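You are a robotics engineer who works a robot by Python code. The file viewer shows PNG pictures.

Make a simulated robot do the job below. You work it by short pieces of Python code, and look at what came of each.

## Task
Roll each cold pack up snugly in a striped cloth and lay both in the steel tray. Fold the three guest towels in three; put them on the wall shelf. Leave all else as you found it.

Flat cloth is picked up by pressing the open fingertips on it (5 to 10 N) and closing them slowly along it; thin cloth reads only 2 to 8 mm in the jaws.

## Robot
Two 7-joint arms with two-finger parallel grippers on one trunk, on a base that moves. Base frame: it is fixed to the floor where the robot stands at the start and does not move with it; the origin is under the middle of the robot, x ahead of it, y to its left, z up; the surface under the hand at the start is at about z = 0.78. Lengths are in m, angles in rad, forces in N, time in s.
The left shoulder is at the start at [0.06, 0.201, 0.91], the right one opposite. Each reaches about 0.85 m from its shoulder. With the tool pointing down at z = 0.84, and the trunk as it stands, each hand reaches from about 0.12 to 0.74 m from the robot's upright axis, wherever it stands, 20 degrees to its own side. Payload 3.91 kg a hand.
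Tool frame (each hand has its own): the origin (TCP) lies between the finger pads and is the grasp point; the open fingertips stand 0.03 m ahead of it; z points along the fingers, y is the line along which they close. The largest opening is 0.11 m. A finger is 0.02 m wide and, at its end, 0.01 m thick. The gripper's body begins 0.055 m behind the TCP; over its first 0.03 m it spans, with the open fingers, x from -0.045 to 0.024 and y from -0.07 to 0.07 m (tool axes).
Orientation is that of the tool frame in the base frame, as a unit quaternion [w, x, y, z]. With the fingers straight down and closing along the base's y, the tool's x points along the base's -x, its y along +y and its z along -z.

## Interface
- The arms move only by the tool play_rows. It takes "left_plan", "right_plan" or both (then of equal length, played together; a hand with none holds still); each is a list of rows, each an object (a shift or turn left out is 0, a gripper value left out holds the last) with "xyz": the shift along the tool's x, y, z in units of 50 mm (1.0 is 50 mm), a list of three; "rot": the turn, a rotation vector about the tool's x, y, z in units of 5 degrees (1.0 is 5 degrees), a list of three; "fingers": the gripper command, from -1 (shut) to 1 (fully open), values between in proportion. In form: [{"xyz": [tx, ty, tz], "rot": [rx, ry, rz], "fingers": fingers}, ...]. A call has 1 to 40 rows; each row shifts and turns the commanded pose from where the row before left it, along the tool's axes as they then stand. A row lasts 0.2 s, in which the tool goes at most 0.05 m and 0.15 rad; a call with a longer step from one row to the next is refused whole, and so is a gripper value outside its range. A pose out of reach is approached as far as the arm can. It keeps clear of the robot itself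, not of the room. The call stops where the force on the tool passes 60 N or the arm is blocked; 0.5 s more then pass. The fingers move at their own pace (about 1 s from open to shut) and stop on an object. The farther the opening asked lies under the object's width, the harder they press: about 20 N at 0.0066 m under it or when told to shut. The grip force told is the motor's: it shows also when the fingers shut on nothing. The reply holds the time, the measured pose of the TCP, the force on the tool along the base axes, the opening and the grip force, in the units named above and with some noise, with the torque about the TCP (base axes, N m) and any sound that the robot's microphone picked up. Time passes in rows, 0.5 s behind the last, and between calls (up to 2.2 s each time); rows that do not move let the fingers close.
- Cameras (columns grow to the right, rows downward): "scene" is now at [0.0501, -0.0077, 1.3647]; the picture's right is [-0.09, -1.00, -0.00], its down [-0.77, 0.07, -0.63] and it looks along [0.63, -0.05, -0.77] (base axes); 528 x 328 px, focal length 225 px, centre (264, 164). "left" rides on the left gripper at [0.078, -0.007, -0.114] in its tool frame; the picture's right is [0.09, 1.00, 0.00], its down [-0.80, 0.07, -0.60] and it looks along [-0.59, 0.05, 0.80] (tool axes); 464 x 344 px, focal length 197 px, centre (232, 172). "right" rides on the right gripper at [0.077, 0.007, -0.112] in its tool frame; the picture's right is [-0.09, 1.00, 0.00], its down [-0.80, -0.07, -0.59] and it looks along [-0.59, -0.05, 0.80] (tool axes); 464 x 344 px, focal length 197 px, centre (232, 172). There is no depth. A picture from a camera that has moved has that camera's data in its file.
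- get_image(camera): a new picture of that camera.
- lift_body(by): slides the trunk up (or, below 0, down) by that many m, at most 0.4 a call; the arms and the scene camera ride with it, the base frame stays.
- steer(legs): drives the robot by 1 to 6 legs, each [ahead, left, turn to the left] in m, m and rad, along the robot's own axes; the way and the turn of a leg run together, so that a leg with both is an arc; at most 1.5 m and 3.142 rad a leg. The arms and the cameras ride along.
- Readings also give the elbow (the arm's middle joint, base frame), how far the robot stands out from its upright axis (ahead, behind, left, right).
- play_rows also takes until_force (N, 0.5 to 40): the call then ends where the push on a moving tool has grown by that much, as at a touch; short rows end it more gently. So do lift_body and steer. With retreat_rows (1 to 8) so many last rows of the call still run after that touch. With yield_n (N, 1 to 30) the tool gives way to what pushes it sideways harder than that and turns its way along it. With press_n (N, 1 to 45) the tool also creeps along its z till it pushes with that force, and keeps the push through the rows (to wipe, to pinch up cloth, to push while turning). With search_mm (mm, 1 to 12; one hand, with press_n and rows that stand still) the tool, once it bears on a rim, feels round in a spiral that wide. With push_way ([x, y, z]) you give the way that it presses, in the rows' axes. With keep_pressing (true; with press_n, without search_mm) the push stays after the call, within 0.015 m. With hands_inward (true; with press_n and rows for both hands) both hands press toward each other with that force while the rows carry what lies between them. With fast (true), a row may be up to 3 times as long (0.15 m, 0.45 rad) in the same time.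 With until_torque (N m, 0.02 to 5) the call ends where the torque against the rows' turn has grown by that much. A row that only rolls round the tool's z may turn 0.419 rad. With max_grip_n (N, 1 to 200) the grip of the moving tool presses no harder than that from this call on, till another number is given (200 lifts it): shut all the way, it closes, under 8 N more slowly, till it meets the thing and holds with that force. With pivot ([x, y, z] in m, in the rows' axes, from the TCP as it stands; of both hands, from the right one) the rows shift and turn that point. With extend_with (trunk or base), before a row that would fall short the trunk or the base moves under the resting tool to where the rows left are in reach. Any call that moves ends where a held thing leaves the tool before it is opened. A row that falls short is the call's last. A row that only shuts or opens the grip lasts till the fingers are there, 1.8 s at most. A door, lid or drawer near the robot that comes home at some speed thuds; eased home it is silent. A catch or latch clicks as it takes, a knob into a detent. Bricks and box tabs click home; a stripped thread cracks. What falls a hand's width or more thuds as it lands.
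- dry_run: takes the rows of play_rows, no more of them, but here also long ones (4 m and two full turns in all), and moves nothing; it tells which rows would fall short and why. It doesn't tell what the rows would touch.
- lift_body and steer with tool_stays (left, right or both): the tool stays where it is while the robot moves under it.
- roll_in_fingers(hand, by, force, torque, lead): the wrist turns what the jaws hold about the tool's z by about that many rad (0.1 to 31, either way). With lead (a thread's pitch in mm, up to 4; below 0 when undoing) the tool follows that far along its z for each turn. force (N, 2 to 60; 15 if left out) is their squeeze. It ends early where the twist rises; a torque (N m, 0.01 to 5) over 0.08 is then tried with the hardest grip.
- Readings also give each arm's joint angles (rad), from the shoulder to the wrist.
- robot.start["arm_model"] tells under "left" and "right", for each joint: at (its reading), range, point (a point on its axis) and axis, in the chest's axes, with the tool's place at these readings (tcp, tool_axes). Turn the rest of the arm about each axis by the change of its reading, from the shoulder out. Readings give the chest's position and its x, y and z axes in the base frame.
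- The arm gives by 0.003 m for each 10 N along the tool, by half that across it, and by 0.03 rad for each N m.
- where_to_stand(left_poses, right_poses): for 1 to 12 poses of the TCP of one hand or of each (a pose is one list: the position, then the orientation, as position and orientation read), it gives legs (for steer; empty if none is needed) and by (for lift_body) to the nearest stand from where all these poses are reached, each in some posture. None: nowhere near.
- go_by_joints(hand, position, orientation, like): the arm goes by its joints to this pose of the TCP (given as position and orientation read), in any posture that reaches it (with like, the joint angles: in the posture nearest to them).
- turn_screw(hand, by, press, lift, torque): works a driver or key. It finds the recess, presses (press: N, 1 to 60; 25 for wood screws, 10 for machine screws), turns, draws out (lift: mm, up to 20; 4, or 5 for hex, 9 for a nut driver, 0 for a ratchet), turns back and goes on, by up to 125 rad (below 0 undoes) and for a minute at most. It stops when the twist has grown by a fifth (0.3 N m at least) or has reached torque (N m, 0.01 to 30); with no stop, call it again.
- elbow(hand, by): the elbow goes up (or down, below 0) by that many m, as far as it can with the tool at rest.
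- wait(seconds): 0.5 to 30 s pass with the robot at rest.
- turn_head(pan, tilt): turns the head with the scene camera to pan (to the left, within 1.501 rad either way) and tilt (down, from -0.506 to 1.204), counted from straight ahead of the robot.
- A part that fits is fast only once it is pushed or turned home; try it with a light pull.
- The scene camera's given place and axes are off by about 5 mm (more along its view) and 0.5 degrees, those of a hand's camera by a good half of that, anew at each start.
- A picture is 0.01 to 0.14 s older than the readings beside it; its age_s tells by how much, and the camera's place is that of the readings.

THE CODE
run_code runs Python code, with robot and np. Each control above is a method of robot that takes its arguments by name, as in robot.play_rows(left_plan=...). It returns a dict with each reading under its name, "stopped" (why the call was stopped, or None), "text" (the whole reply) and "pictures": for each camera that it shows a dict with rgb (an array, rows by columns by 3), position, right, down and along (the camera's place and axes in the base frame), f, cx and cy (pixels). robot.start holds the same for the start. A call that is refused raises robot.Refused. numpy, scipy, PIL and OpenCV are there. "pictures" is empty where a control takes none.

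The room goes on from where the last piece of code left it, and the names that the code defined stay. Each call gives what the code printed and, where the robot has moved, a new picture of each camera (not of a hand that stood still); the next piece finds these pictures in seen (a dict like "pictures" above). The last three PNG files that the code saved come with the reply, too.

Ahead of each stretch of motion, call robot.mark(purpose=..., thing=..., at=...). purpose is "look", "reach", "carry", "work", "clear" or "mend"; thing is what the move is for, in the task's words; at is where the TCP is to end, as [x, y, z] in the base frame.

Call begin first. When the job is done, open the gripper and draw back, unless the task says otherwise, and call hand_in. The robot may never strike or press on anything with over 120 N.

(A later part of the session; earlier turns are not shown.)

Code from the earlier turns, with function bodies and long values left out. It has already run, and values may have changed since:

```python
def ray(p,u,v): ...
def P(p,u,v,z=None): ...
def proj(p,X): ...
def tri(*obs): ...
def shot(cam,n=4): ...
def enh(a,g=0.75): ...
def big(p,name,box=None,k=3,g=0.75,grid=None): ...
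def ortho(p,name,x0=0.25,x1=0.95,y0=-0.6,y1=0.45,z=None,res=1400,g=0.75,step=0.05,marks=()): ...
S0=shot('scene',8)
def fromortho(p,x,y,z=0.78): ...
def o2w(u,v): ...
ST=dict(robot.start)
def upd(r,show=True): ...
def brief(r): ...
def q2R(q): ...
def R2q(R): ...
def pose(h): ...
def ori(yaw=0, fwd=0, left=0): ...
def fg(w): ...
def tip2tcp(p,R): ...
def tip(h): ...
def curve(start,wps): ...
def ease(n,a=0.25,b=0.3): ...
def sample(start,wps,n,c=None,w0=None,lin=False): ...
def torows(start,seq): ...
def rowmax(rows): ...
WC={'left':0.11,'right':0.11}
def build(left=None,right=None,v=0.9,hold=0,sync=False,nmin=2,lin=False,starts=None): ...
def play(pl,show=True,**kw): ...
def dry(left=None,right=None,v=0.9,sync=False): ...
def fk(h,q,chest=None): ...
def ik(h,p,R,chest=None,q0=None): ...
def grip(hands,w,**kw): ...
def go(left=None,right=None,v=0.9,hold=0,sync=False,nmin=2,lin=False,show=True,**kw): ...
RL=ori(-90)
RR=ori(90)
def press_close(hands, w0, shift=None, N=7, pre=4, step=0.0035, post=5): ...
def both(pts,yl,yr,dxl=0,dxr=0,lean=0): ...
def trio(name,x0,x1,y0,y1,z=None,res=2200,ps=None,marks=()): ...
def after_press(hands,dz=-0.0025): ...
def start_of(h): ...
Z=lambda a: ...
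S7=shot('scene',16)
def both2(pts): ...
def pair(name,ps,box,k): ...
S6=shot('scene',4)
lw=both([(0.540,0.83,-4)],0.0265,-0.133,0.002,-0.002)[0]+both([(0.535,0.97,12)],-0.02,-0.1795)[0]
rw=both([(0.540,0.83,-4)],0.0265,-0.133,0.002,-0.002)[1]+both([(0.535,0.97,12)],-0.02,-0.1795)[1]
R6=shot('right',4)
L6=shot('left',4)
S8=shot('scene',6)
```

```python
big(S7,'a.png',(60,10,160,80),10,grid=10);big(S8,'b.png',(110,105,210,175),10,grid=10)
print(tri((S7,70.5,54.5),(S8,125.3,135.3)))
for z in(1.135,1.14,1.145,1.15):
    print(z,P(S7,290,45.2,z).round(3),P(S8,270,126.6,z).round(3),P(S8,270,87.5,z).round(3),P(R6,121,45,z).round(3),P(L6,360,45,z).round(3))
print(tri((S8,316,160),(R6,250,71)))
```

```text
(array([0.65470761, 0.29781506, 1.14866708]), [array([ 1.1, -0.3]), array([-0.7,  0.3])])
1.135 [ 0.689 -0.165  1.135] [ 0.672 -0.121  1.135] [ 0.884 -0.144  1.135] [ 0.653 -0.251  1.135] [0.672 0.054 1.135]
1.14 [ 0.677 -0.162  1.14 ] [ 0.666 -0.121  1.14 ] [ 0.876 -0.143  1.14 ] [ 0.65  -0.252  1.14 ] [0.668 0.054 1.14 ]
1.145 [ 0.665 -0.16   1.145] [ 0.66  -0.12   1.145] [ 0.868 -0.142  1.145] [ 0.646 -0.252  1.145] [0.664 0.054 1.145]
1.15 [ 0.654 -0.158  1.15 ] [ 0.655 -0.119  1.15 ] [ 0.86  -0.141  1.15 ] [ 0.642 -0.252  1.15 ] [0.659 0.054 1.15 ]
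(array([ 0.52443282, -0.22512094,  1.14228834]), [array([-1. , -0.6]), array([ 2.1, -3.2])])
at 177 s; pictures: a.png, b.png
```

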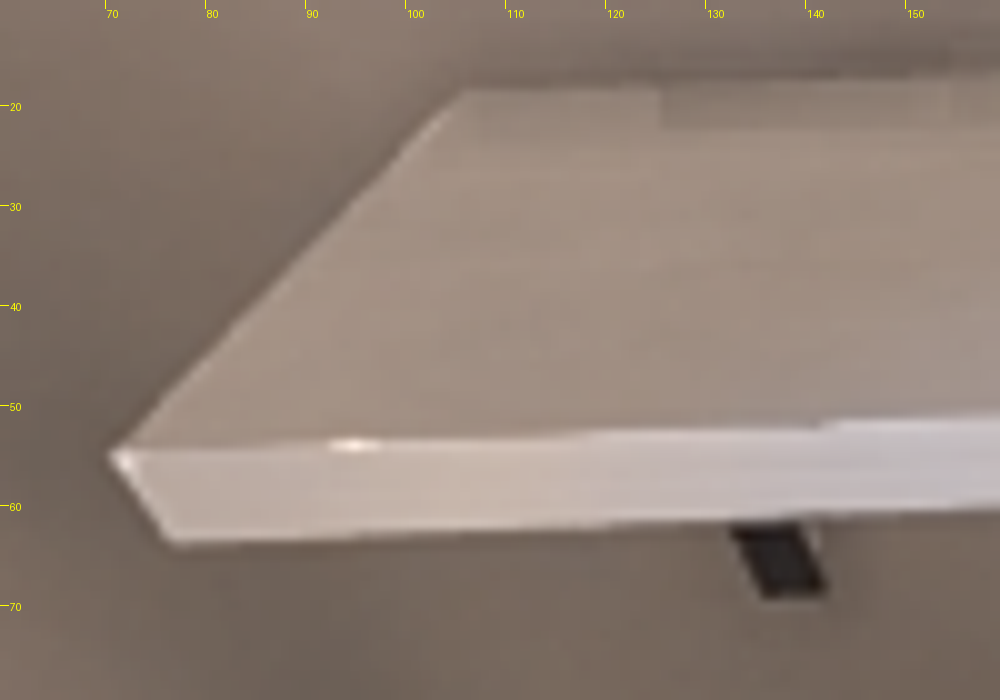

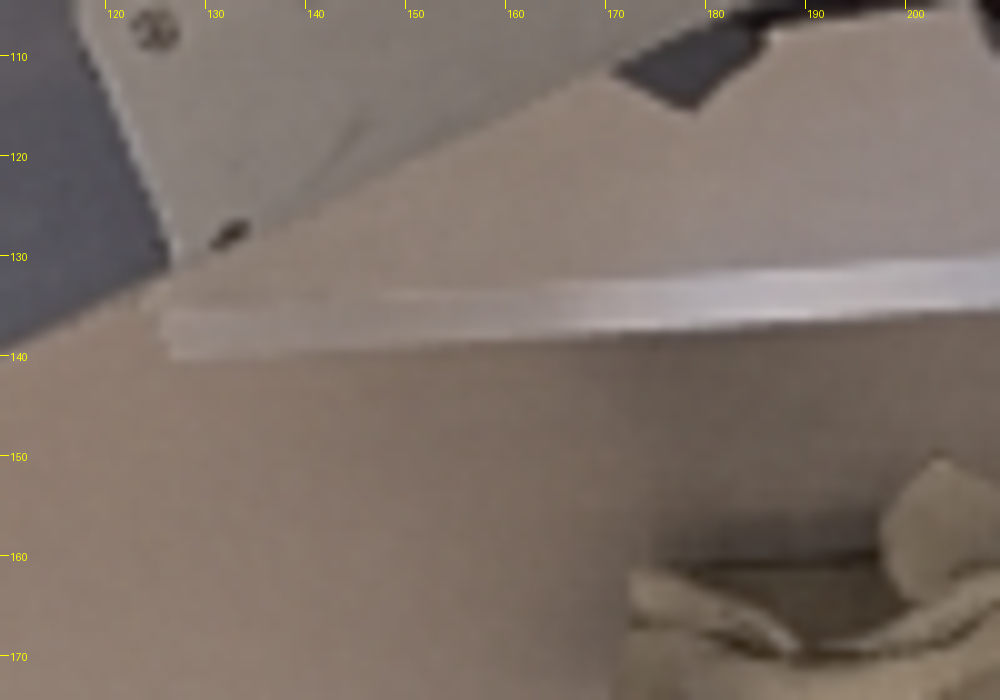

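```python
YL,YR=-0.0645,-0.224
a=both([(0.60,1.243,15)],-0.045,-0.2045); b=both([(0.672,1.238,17),(0.695,1.217,18),(0.725,1.190,18),(0.748,1.174,17),(0.762,1.167,16)],YL,YR)
dry(a[0]+b[0],a[1]+b[1],sync=True)
robot.mark(purpose='carry',thing='folded orange guest towel',at=list(b[1][-1][0]))
go(a[0]+b[0],a[1]+b[1],v=0.45,sync=True)
R6=shot('right',4);L6=shot('left',4);S8=shot('scene',6)
pair('b.png',(L6,R6),(120,30,350,210),3.5);big(S8,'c.png',(200,70,350,160),8,g=0.6,grid=20)
```

```text
dry 9 every row is in reach
rows 17
t 181.1 stopped: None
  left [0.7536, -0.0639, 1.1977] F [0.0, -0.9, 1.1] open 0.008 g 11.0 elb [0.418, 0.079, 1.348]
  right [0.7532, -0.2228, 1.1986] F [0.1, 0.2, -0.4] open 0.009 g 10.5 elb [0.385, -0.284, 1.391]
  > left joints allow a turn about the tool's z of: [1.92, -4.189]
  > right joints allow a turn about the tool's z of: [4.712, -1.745]
at 181 s; pictures: scene, right, left, t.png, b.png, c.png
```

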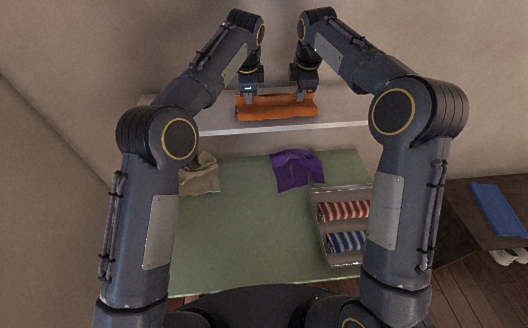

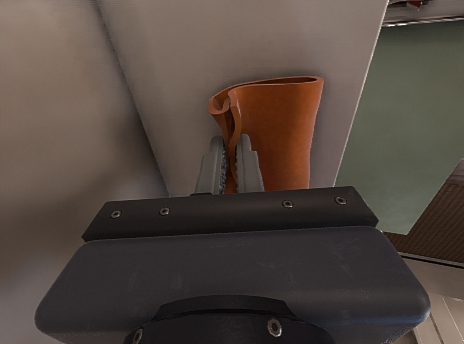

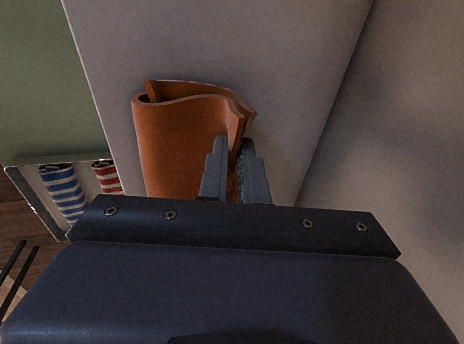

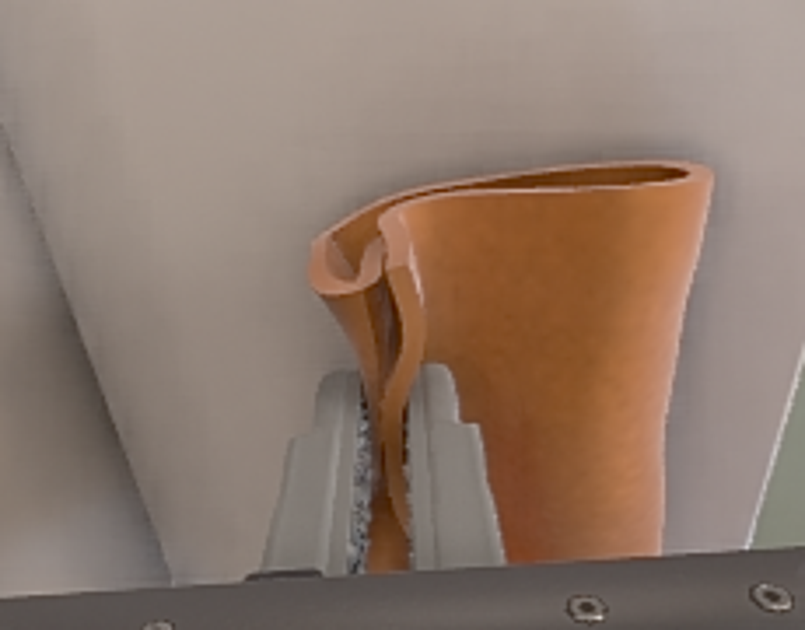

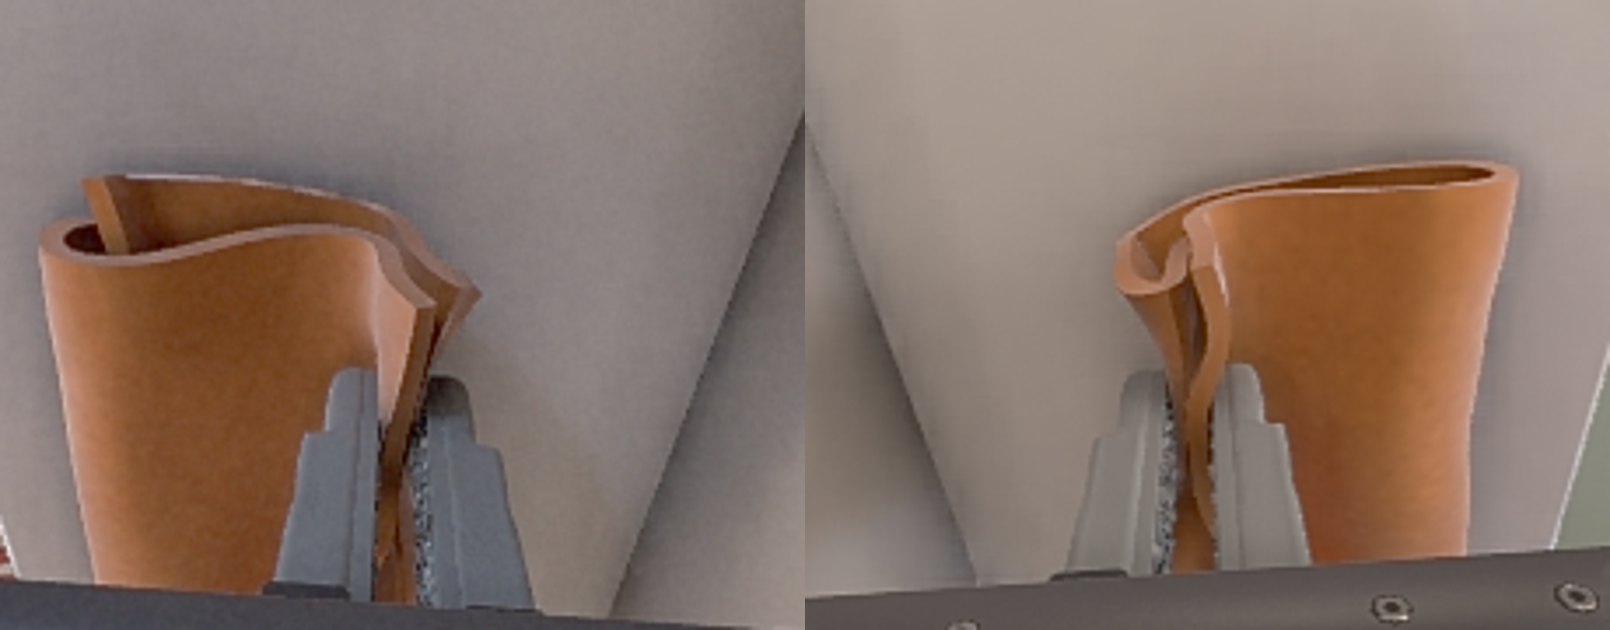

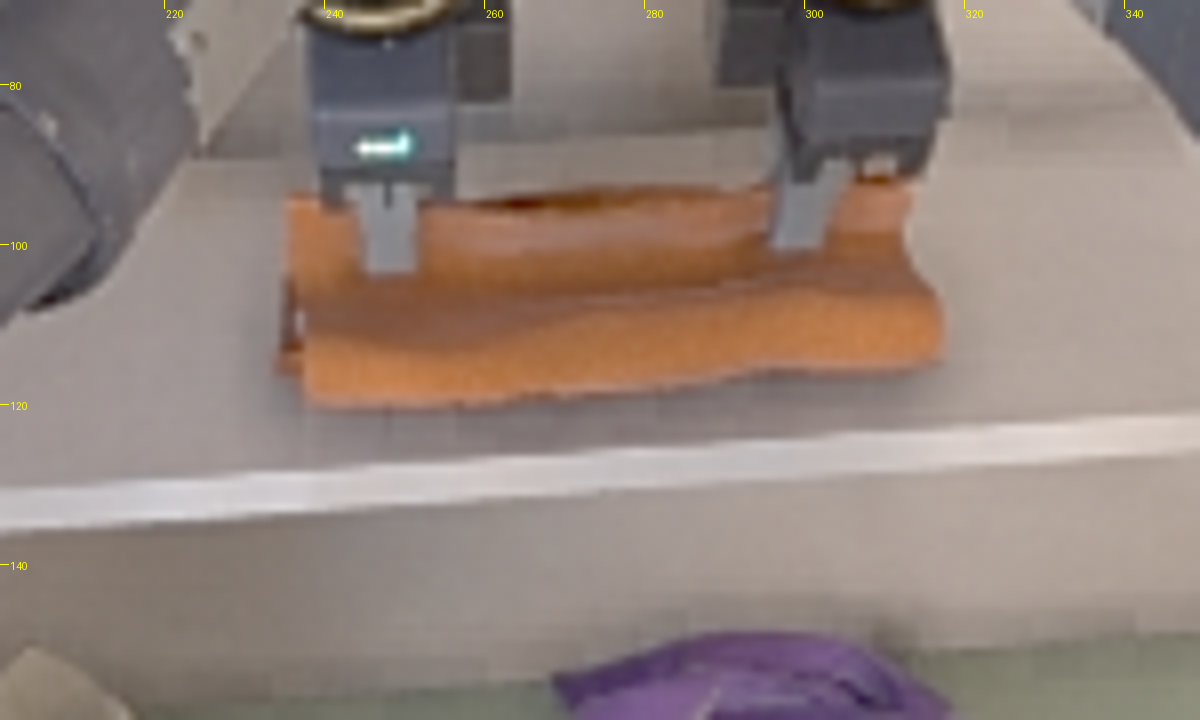

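```python
robot.mark(purpose='clear',thing='folded orange guest towel',at=[0.73,-0.224,1.25])
lw,rw=both([(0.779,1.173,19,0.055)],YL,YR)
l2,r2=both([(0.772,1.20,22),(0.735,1.225,22)],YL,YR)
dry(lw+l2,rw+r2,sync=True)
go(lw,rw,nmin=4,hold=1,lin=True,show=False,max_grip_n=200)
go(l2,r2,v=0.5,sync=True)
R6=shot('right',4);L6=shot('left',4);S8=shot('scene',6)
pair('b.png',(L6,R6),(120,30,350,210),3.5);big(S8,'c.png',(200,70,350,160),8,g=0.6,grid=20)
```

```text
dry 2 every row is in reach
rows 4
t 184.0 stopped: None
  left [0.7225, -0.0643, 1.2523] F [0.1, -0.4, 1.4] open 0.0549 g 0.0 elb [0.378, 0.096, 1.394]
  right [0.7239, -0.2244, 1.253] F [0.2, -0.3, 0.0] open 0.0552 g 0.0 elb [0.341, -0.297, 1.423]
  > left joints allow a turn about the tool's z of: [2.094, -4.363]
  > right joints allow a turn about the tool's z of: [4.712, -1.745]
at 184 s; pictures: scene, right, left, t.png, b.png, c.png
```

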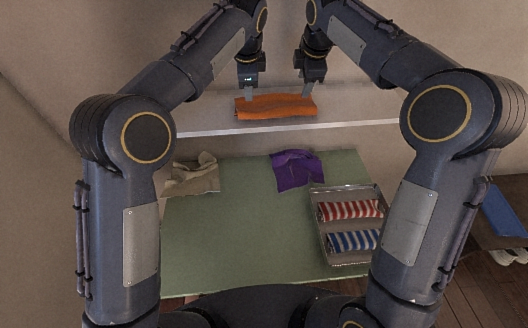

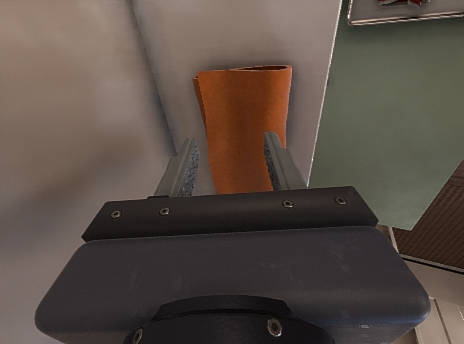

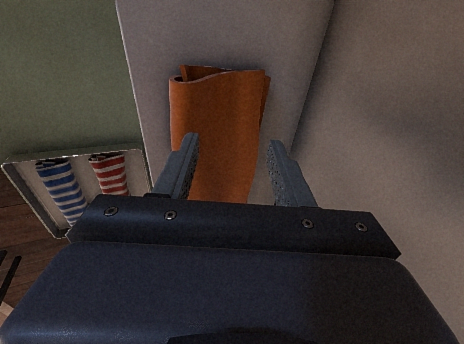

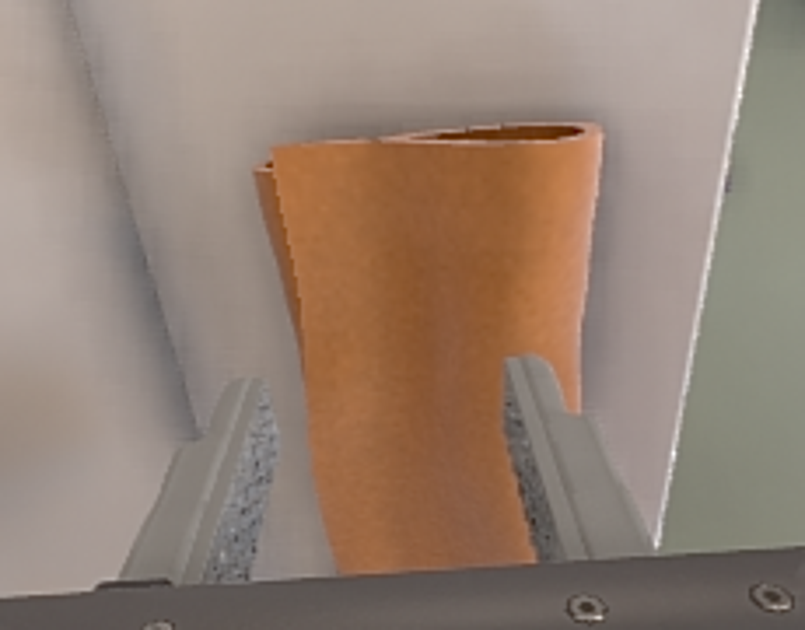

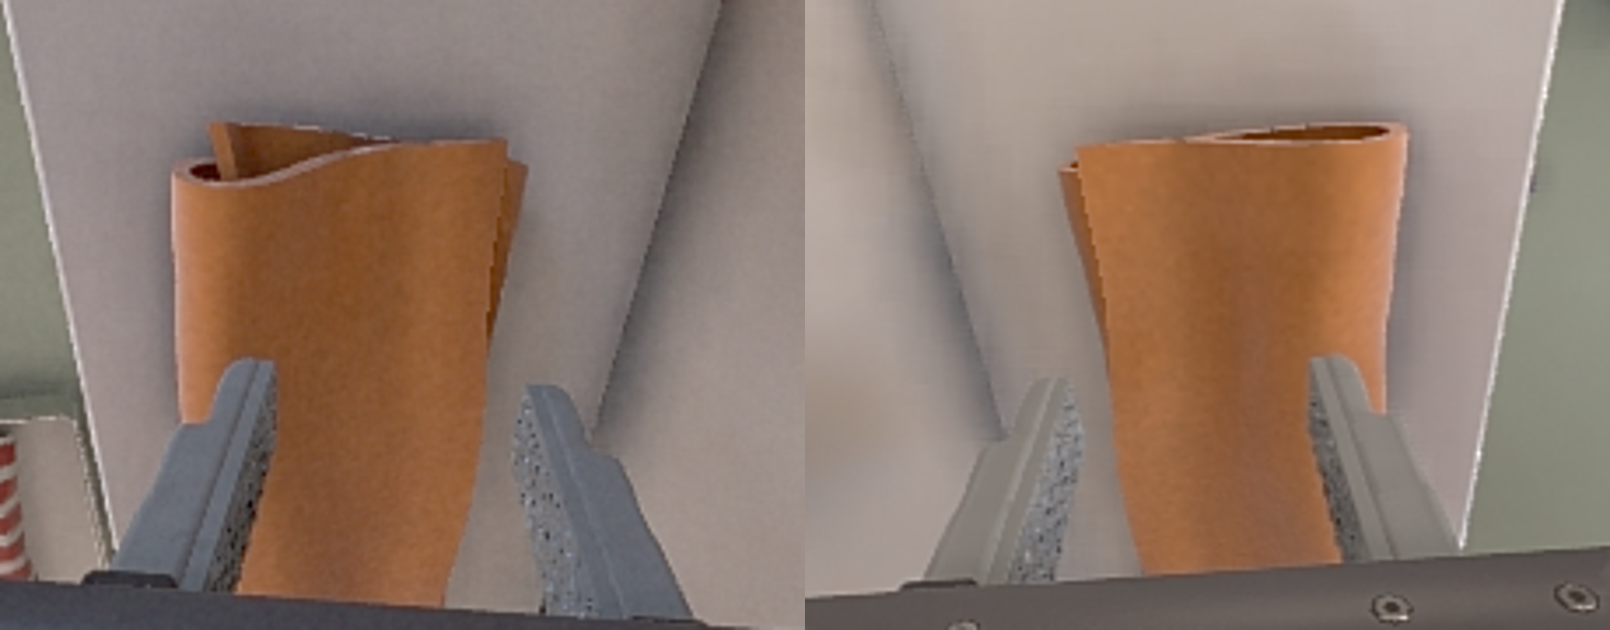

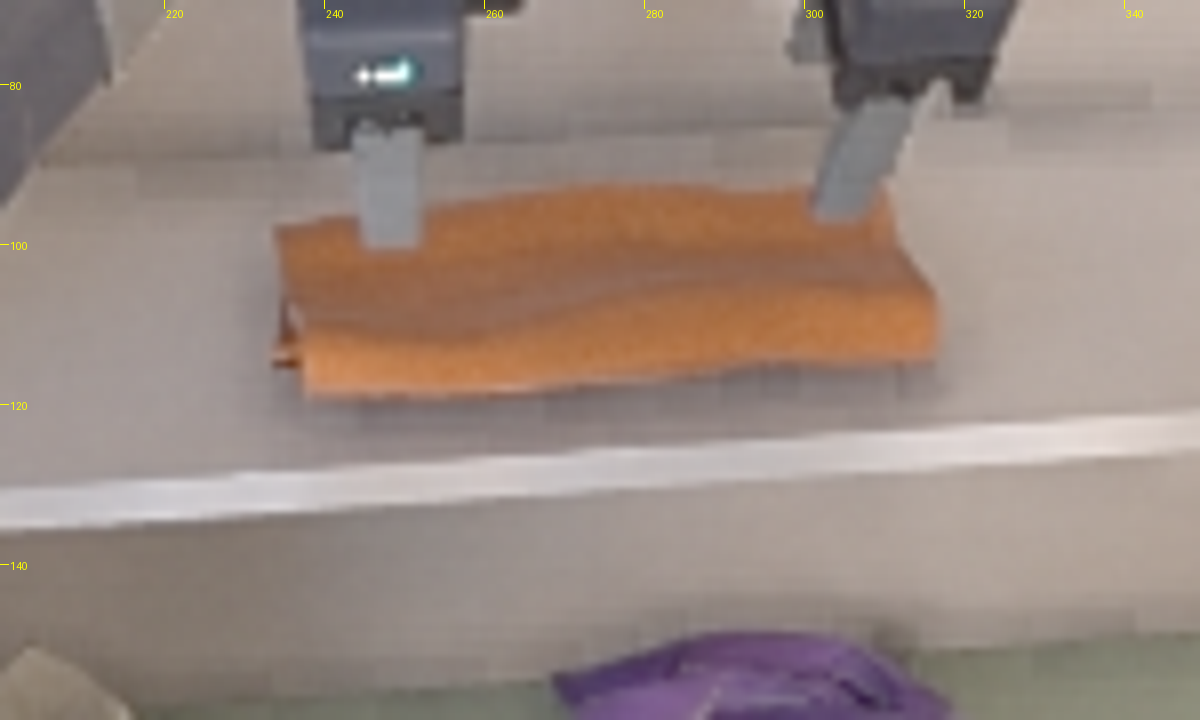

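```python
def camat(h,p,R):
    ref=L6 if h=='left' else R6; p0,R0_=pose(h); q=dict(ref)
    T=R*R0_.inv(); q['position']=p+T.apply(np.array(ref['position'])-p0)
    for k in('right','down','along'): q[k]=T.apply(np.array(ref[k]))
    return q
c=camat('left',np.array([0.4602,0.3596,0.9093]),RL)
print('box top corner',tri((S0,186,248),(c,232,68)), tri((S0,122,252),(S8,125.5,288.5)))
for z in(0,0.05,0.1,0.2,0.25,0.3): print(z,'base edge',P(c,145,80,z).round(3),P(c,145,89,z).round(3),'box',P(c,232,68,z).round(3),P(c,133,62,z).round(3))
print(ST['stands out'],ST['robot x, y, heading'])
ch=[0.103,0.01,0.91]
for h,p,R in [('right',[0.712,0.12,0.813],RR),('right',[0.712,0.116,0.813],ori(90,0,8)),('left',[0.71,0.28,0.813],RL)]:
    q,e,pts=ik(h,np.array(p),R,ch); print(h,p,q.round(2),round(e,4),'elb',pts[3].round(2),'wr',pts[5].round(2))
ch=[0.103,0.01,1.14]
l,r=both([(0.779,1.173,19)],0.205,0.045)
for h,w in(('left',l[0]),('right',r[0])):
    q,e,pts=ik(h,w[0],w[1],ch); print(h,q.round(2),round(e,4),'elb',pts[3].round(2),'wr',pts[5].round(2))
ortho(S8,'a.png',x0=0.62,x1=0.9,y0=-0.35,y1=0.05,z=1.16,res=2500,step=0.02,g=0.6)
```

```text
box top corner (array([0.45753898, 0.32945198, 0.27452069]), [array([ 1. , -1.3]), array([-1.5, -1.6])]) (array([0.45319701, 0.6300276 , 0.28812053]), [array([-1.1,  0.3]), array([ 1. , -0.3])])
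0 base edge [0.056 0.196 0.   ] [0.049 0.154 0.   ] box [0.467 0.284 0.   ] [0.015 0.268 0.   ]
0.05 base edge [0.076 0.208 0.05 ] [0.069 0.168 0.05 ] box [0.466 0.291 0.05 ] [0.036 0.277 0.05 ]
0.1 base edge [0.095 0.219 0.1  ] [0.089 0.182 0.1  ] box [0.465 0.299 0.1  ] [0.058 0.285 0.1  ]
0.2 base edge [0.134 0.243 0.2  ] [0.128 0.21  0.2  ] box [0.464 0.314 0.2  ] [0.101 0.301 0.2  ]
0.25 base edge [0.153 0.255 0.25 ] [0.148 0.224 0.25 ] box [0.463 0.321 0.25 ] [0.122 0.31  0.25 ]
0.3 base edge [0.173 0.267 0.3  ] [0.168 0.237 0.3  ] box [0.463 0.329 0.3  ] [0.144 0.318 0.3  ]
[0.67, 0.29, 0.3, 0.32] [0.101, -0.0529, 0.001]
right [0.712, 0.12, 0.813] [-0.54  1.42  0.    0.34 -0.3   1.57 -1.  ] 0.0001 elb [ 0.45 -0.05  1.02] wr [0.71 0.12 1.02]
right [0.712, 0.116, 0.813] [-0.48  1.3   0.05  0.55 -0.23  1.4  -1.02] 0.0001 elb [ 0.45 -0.08  1.05] wr [0.71 0.09 1.02]
left [0.71, 0.28, 0.813] [ 0.04  0.85 -0.01  1.05 -0.36  1.25 -1.51] 0.0 elb [0.41 0.3  1.12] wr [0.71 0.28 1.02]
left [-0.17  0.78  0.01  0.81 -0.41  1.29 -1.4 ] 0.0 elb [0.4  0.26 1.38] wr [0.7 0.2 1.4]
right [-0.53  1.17 -0.07  0.31 -0.4   1.52 -1.13] 0.0001 elb [ 0.43 -0.09  1.32] wr [0.7  0.04 1.4 ]
at 184 s; pictures: a.png
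```

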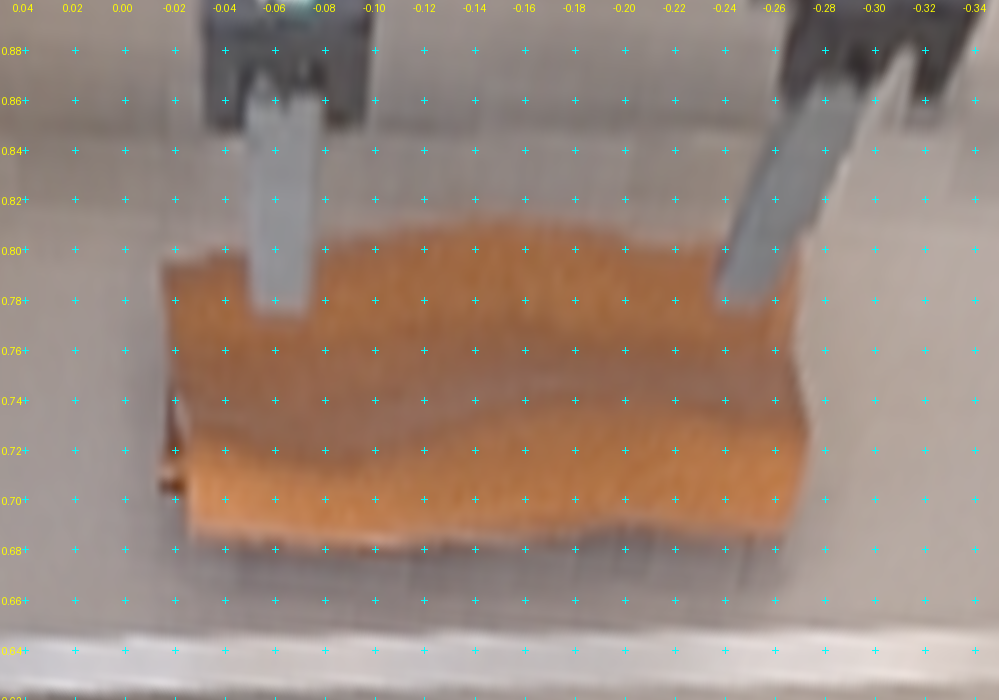

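```python
lw=both([(0.62,1.215,18,0.05)],-0.03,-0.19)[0]+both([(0.545,1.12,10,0.04)],0.14,-0.025)[0]
rw=both([(0.62,1.215,18,0.05)],-0.03,-0.19)[1]+both([(0.545,1.12,10,0.04)],0.14,-0.025)[1]
dry(lw,rw,sync=True)
robot.mark(purpose='reach',thing='tan guest towel',at=[0.54,-0.025,0.92])
go(lw,rw,sync=True,show=False)
upd(robot.lift_body(by=-0.23),False)
upd(robot.steer(legs=[[0.01,0.04,0]])); CMD={'left':None,'right':None}
print(ST['robot x, y, heading'],ST['chest position'])
RRl=ori(90,0,8)
lw=[([0.62,0.25,0.865],ori(-90,5),0.04),([0.707,0.283,0.83],RL,0.04)]
rw=[([0.62,0.08,0.865],ori(90,5,5),0.04),(tip2tcp([0.712,0.118,0.80],RRl),RRl,0.04)]
dry(lw,rw,sync=True)
```

```text
dry 10 every row is in reach
t 191.6 stopped: None
  left [0.5501, 0.1779, 0.9199] F [0.3, -0.1, 1.3] open 0.0409 g 0.1 elb [0.238, 0.281, 1.229]
  right [0.5503, 0.0139, 0.919] F [0.1, -0.3, -0.3] open 0.0401 g 0.0 elb [0.311, -0.203, 1.218]
[0.1112, -0.0098, -0.002] [0.1139, -0.0102, 0.9097]
dry 7 every row is in reach
at 192 s; pictures: scene, right, left
```

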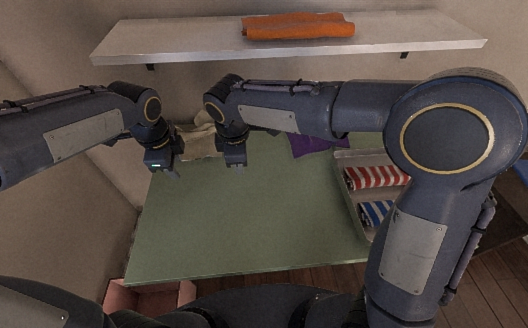

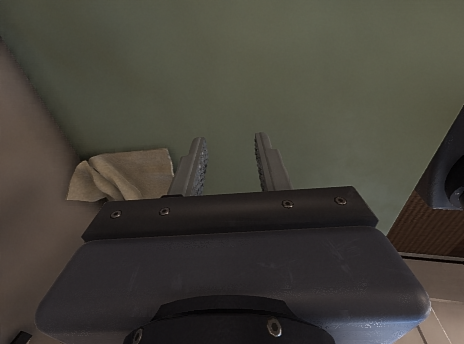

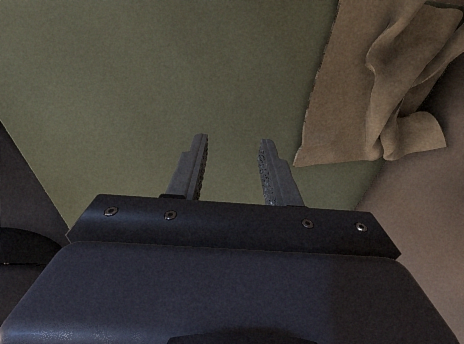

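```python
robot.mark(purpose='reach',thing='tan guest towel',at=list(rw[-1][0]))
go(lw,rw,sync=True)
R6=shot('right',4);L6=shot('left',4);S6=shot('scene',6)
trio('a.png',0.63,0.87,0.05,0.37,z=0.784,marks=[tip('left'),tip('right')])
```

```text
rows 7
t 193.5 stopped: None
  left [0.7068, 0.2834, 0.8303] F [0.2, -0.4, 1.1] open 0.0409 g 0.1 elb [0.408, 0.274, 1.138]
  right [0.7116, 0.1142, 0.8297] F [-0.1, 0.0, -0.1] open 0.0401 g 0.0 elb [0.455, -0.095, 1.053]
  > left joints allow a turn about the tool's z of: [1.571, -5.236]
  > right joints allow a turn about the tool's z of: [4.189, -2.094]
at 194 s; pictures: scene, right, left, a.png
```

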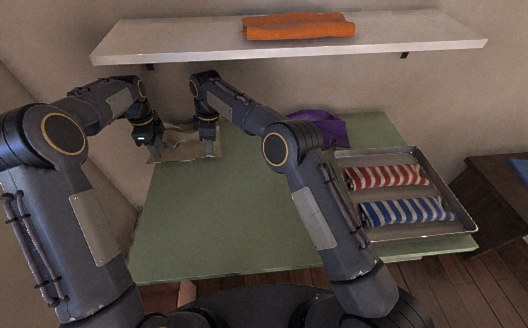

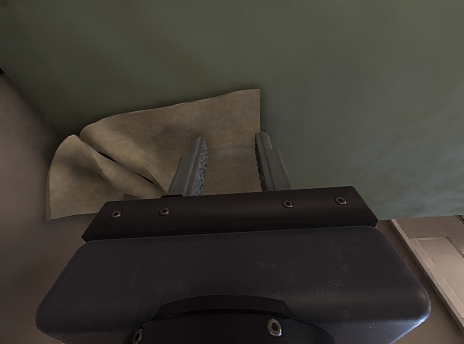

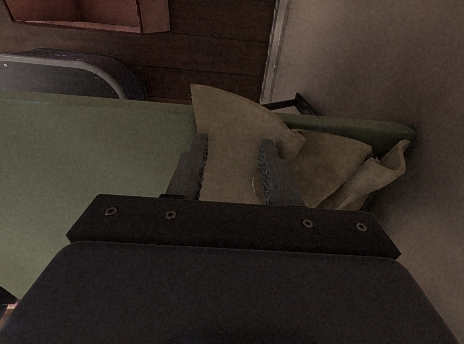

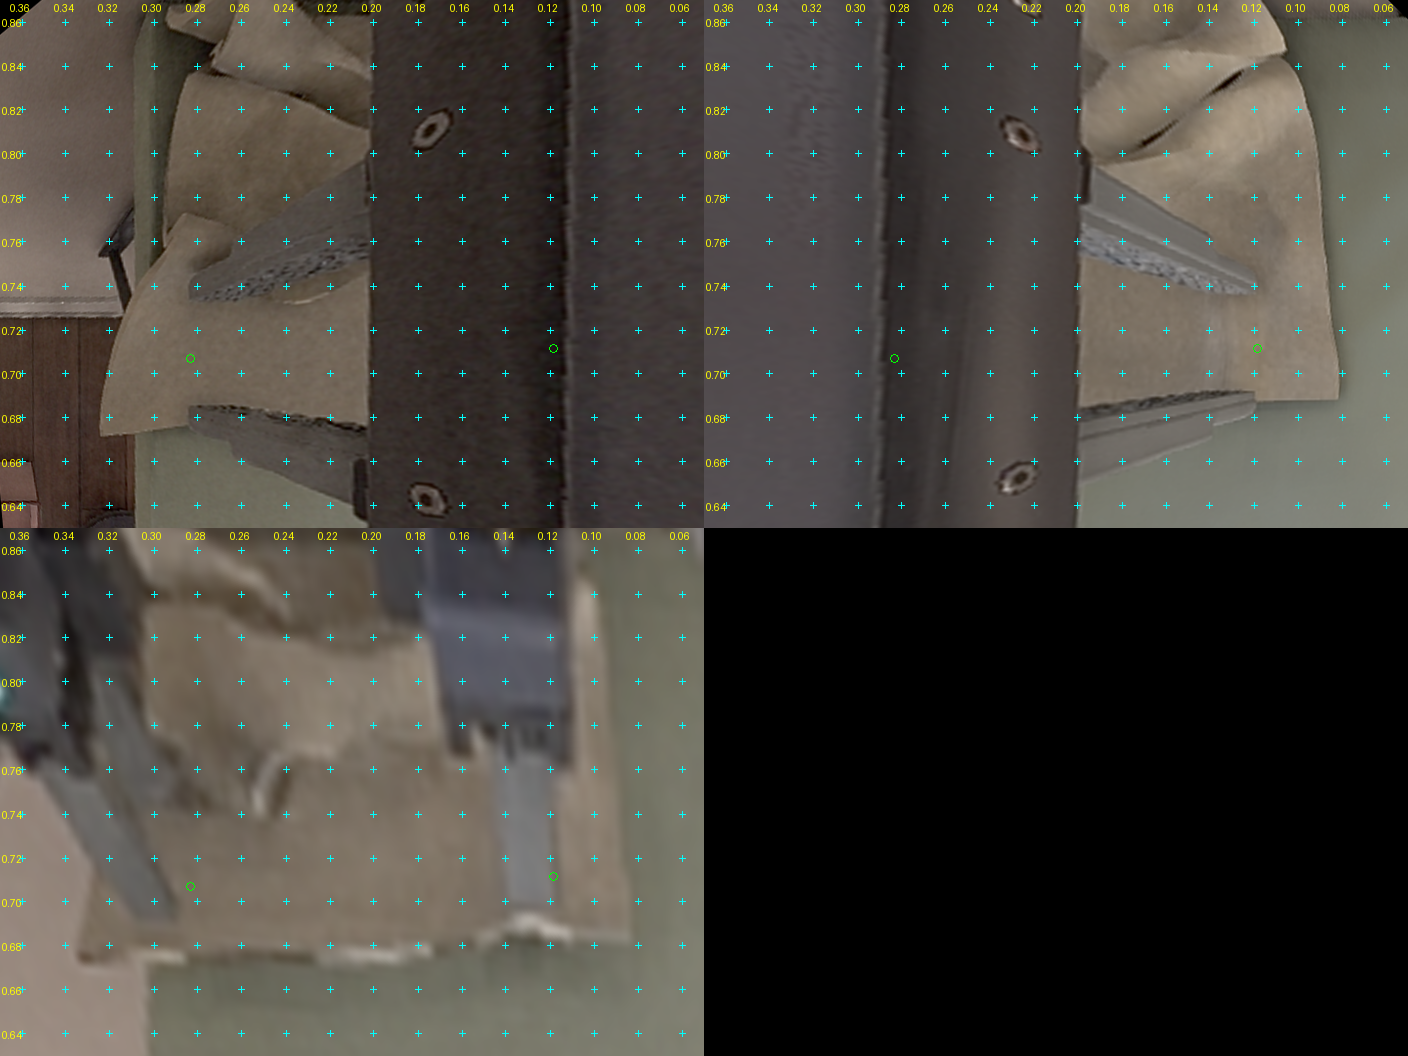

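```python
RRl=ori(90,0,6)
robot.mark(purpose='reach',thing='tan guest towel',at=[0.712,0.115,0.814])
go([([0.702,0.283,0.8145],RL,0.037)],[(tip2tcp([0.712,0.118,0.7855],RRl),RRl,0.037)],v=0.25,show=False)
robot.mark(purpose='work',thing='tan guest towel',at=[0.712,0.115,0.813])
press_close(['left','right'],0.037,None,pre=3,post=4)
after_press(['left','right'])
R6=shot('right',2);L6=shot('left',2)
pair('b.png',(L6,R6),(140,60,330,210),4)
print(tip('left'),tip('right'))
```

```text
rows 16
t 204.4 stopped: None
  left [0.7024, 0.2827, 0.8143] F [0.1, 0.0, 6.9] open 0.006 g 7.8 elb [0.41, 0.275, 1.135]
  right [0.7129, 0.115, 0.8137] F [-0.4, -0.3, 7.1] open 0.0046 g 20.4 elb [0.456, -0.088, 1.045]
  > left joints allow a turn about the tool's z of: [1.571, -5.236]
  > right joints allow a turn about the tool's z of: [4.189, -2.094]
[0.70239988 0.28278487 0.78430012] [0.71319425 0.11809167 0.78386118]
at 204 s; pictures: scene, right, left, t.png, b.png
```

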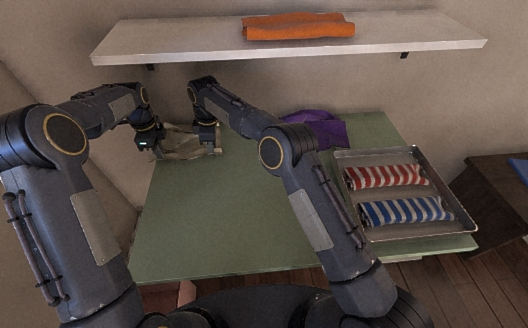

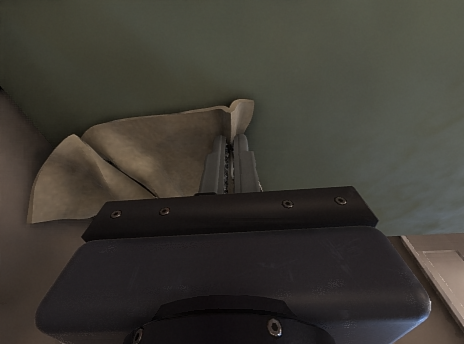

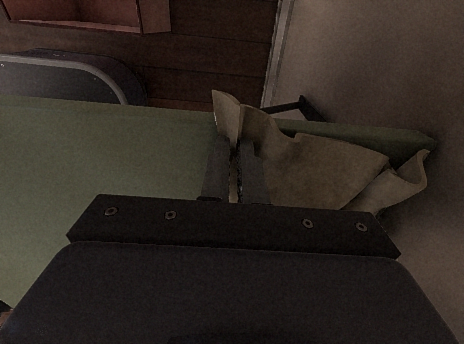

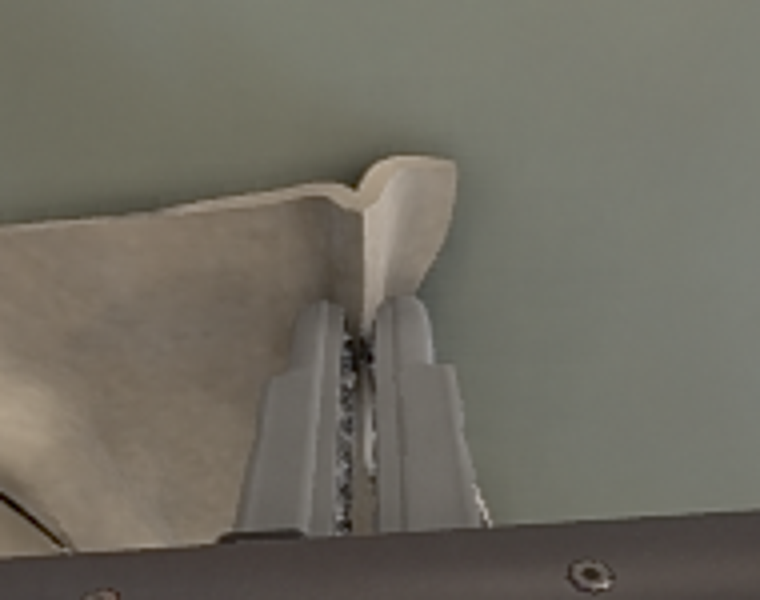

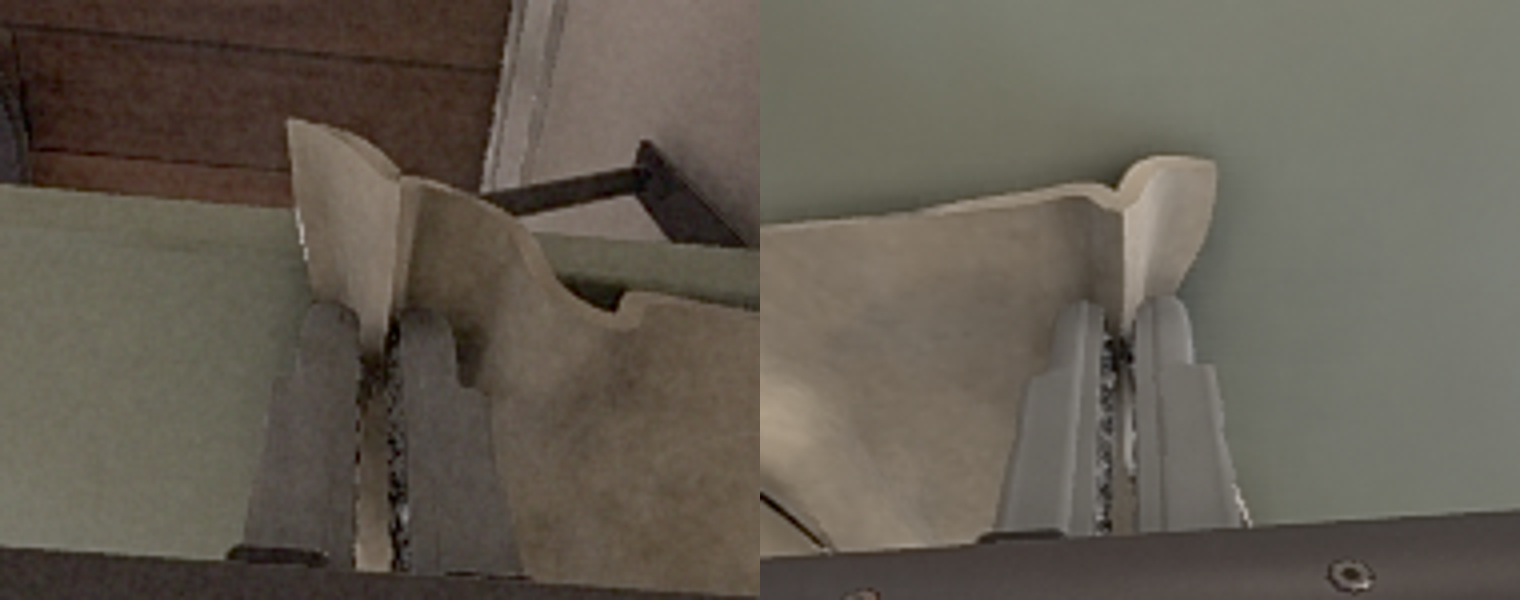

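```python
YL,YR=0.1335,-0.0325
Ra=ori(90,3,5)
l1=both([(0.682,0.812,3)],0.275,0)[0]; r1=[(tip2tcp([0.69,0.110,0.812],Ra),Ra)]
l2=both([(0.605,0.87,9)],0.225,0)[0]+both([(0.49,0.99,13)],0.16,0)[0]+both([(0.385,1.10,13)],YL,YR)[0]
r2=both([(0.605,0.87,9)],0,0.0595)[1]+both([(0.49,0.99,13)],0,-0.006)[1]+both([(0.385,1.10,13)],YL,YR)[1]
dry(l1+l2,r1+r2,sync=True)
robot.mark(purpose='work',thing='tan guest towel',at=list(r2[-1][0]))
go(l1+l2,r1+r2,sync=True,v=0.7)
R6=shot('right',4);L6=shot('left',4);S6=shot('scene',6)
big(S6,'a.png',(90,60,360,300),4,g=0.6,grid=20)
pair('b.png',(L6,R6),(150,30,320,210),4)
```

```text
dry 15 every row is in reach
rows 19
t 209.2 stopped: None
  left [0.3775, 0.1339, 1.1294] F [0.5, -0.4, 1.2] open 0.0047 g 20.2 elb [0.125, 0.336, 1.211]
  right [0.3795, -0.0328, 1.1304] F [0.0, -0.4, -0.6] open 0.0044 g 19.9 elb [0.195, -0.297, 1.236]
  > left joints allow a turn about the tool's z of: [2.269, -4.014]
  > right joints allow a turn about the tool's z of: [3.491, -2.443]
at 211 s; pictures: scene, right, left, a.png, t.png, b.png
```

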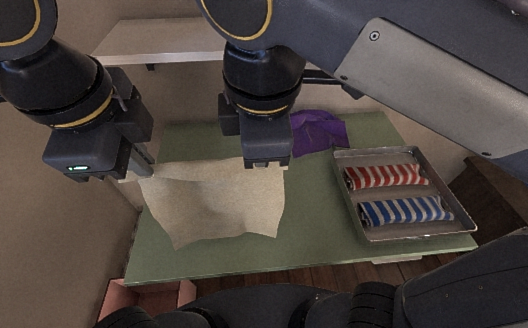

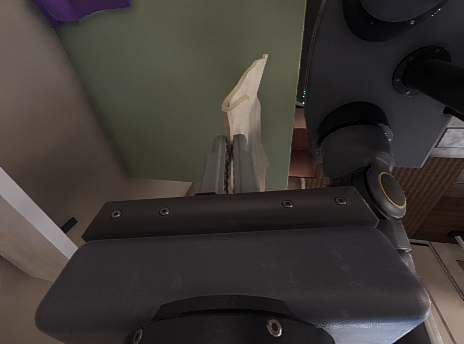

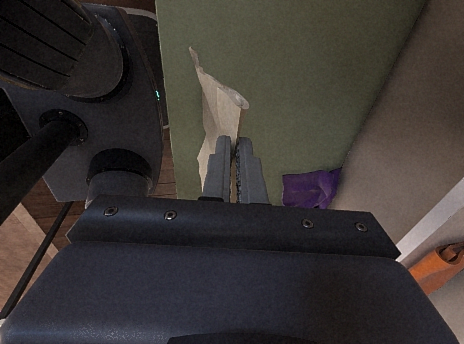

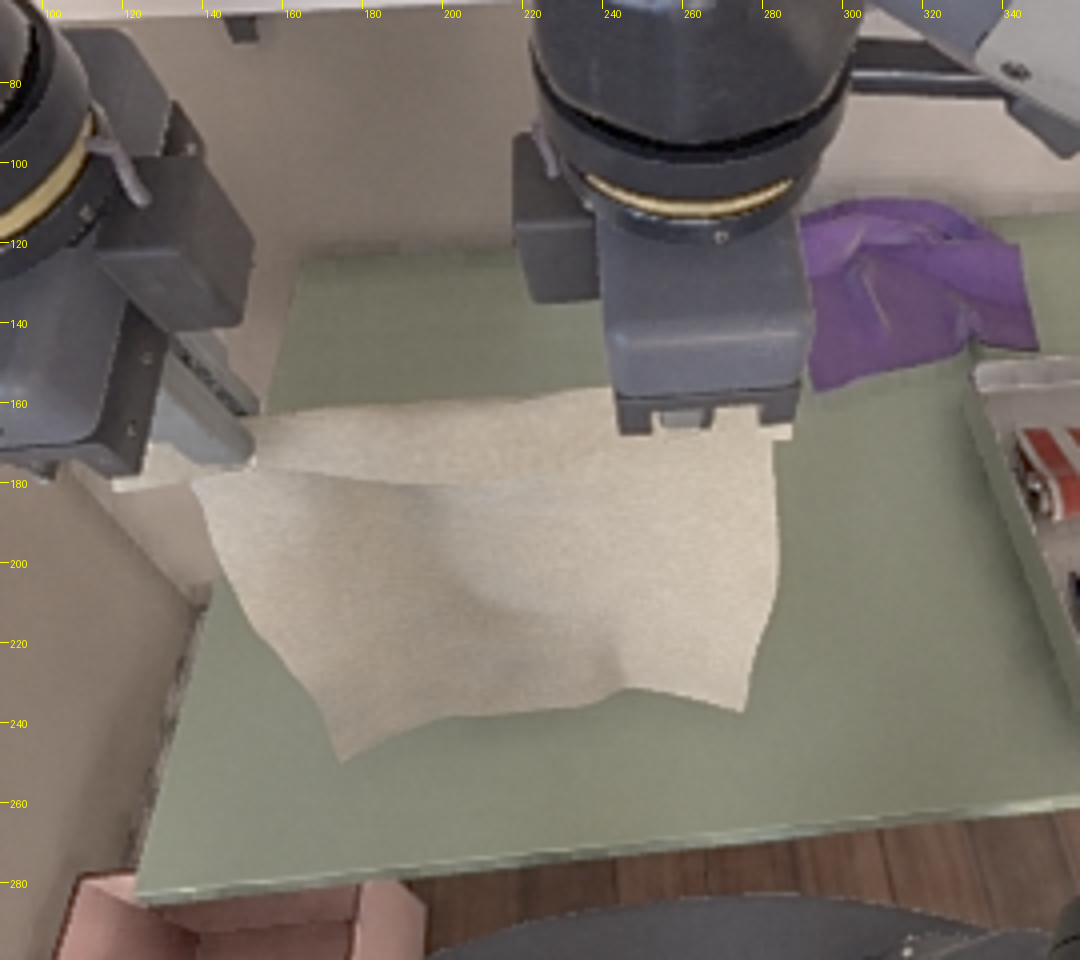

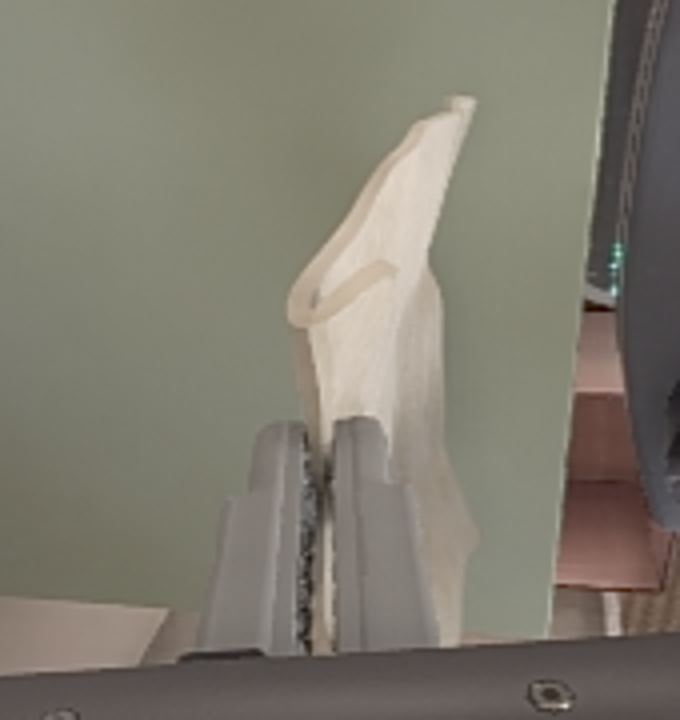

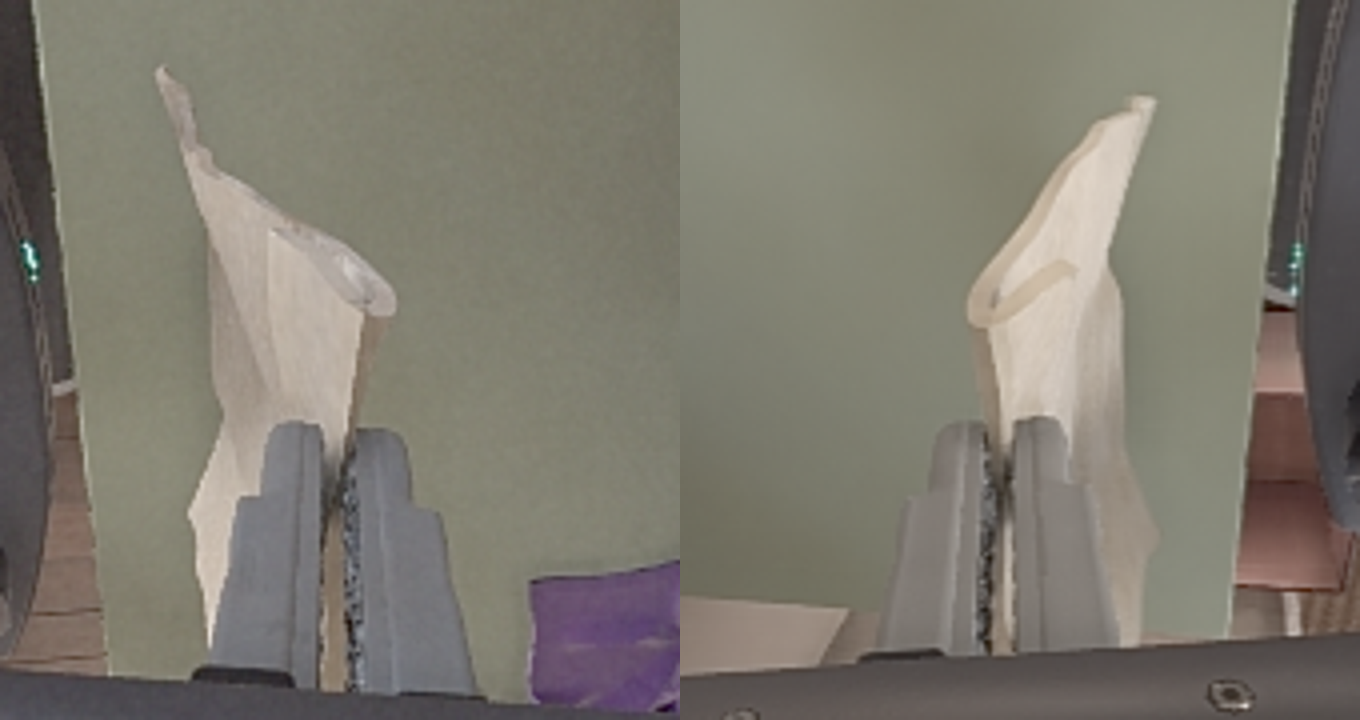

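```python
a1=tri((S6,174.5,249.5),(L6,190,46.5));a2=tri((S6,275.3,237),(R6,268,54.5));print(a1,a2)
assert abs(a1[0][2]-0.815)<0.02 and abs(a2[0][2]-0.815)<0.02
a=[(0.360,1.083,12)]
b=[(0.378,1.056,11),(0.432,1.002,9),(0.50,0.936,7),(0.567,0.871,5)]
la,ra=both(a,YL,YR);lb,rb=both(b,YL,YR)
dry(la+lb,ra+rb,sync=True)
robot.mark(purpose='work',thing='tan guest towel',at=list(rb[-1][0]))
go(la,ra,sync=True,v=0.25,show=False)
go(lb,rb,sync=True,v=0.45)
R6=shot('right',4);L6=shot('left',4);S6=shot('scene',6)
trio('a.png',0.31,0.62,-0.12,0.21,z=0.783,res=2000,marks=[tip('left'),tip('right')])
```

```text
(array([0.36614721, 0.17852356, 0.81667462]), [array([ 1. , -1.4]), array([-1.7, -1.5])]) (array([ 0.37933582, -0.06272973,  0.80298993]), [array([-1.1, -0.7]), array([ 1. , -1.8])])
dry 10 every row is in reach
rows 18
t 216.7 stopped: None
  left [0.5644, 0.1338, 0.9009] F [0.3, -0.4, 1.2] open 0.0047 g 20.6 elb [0.285, 0.262, 1.22]
  right [0.5653, -0.0324, 0.9009] F [-0.1, -0.2, -0.1] open 0.0044 g 20.0 elb [0.319, -0.218, 1.214]
  > left joints allow a turn about the tool's z of: [2.094, -5.236]
  > right joints allow a turn about the tool's z of: [4.887, -2.443]
at 217 s; pictures: scene, right, left, a.png
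```

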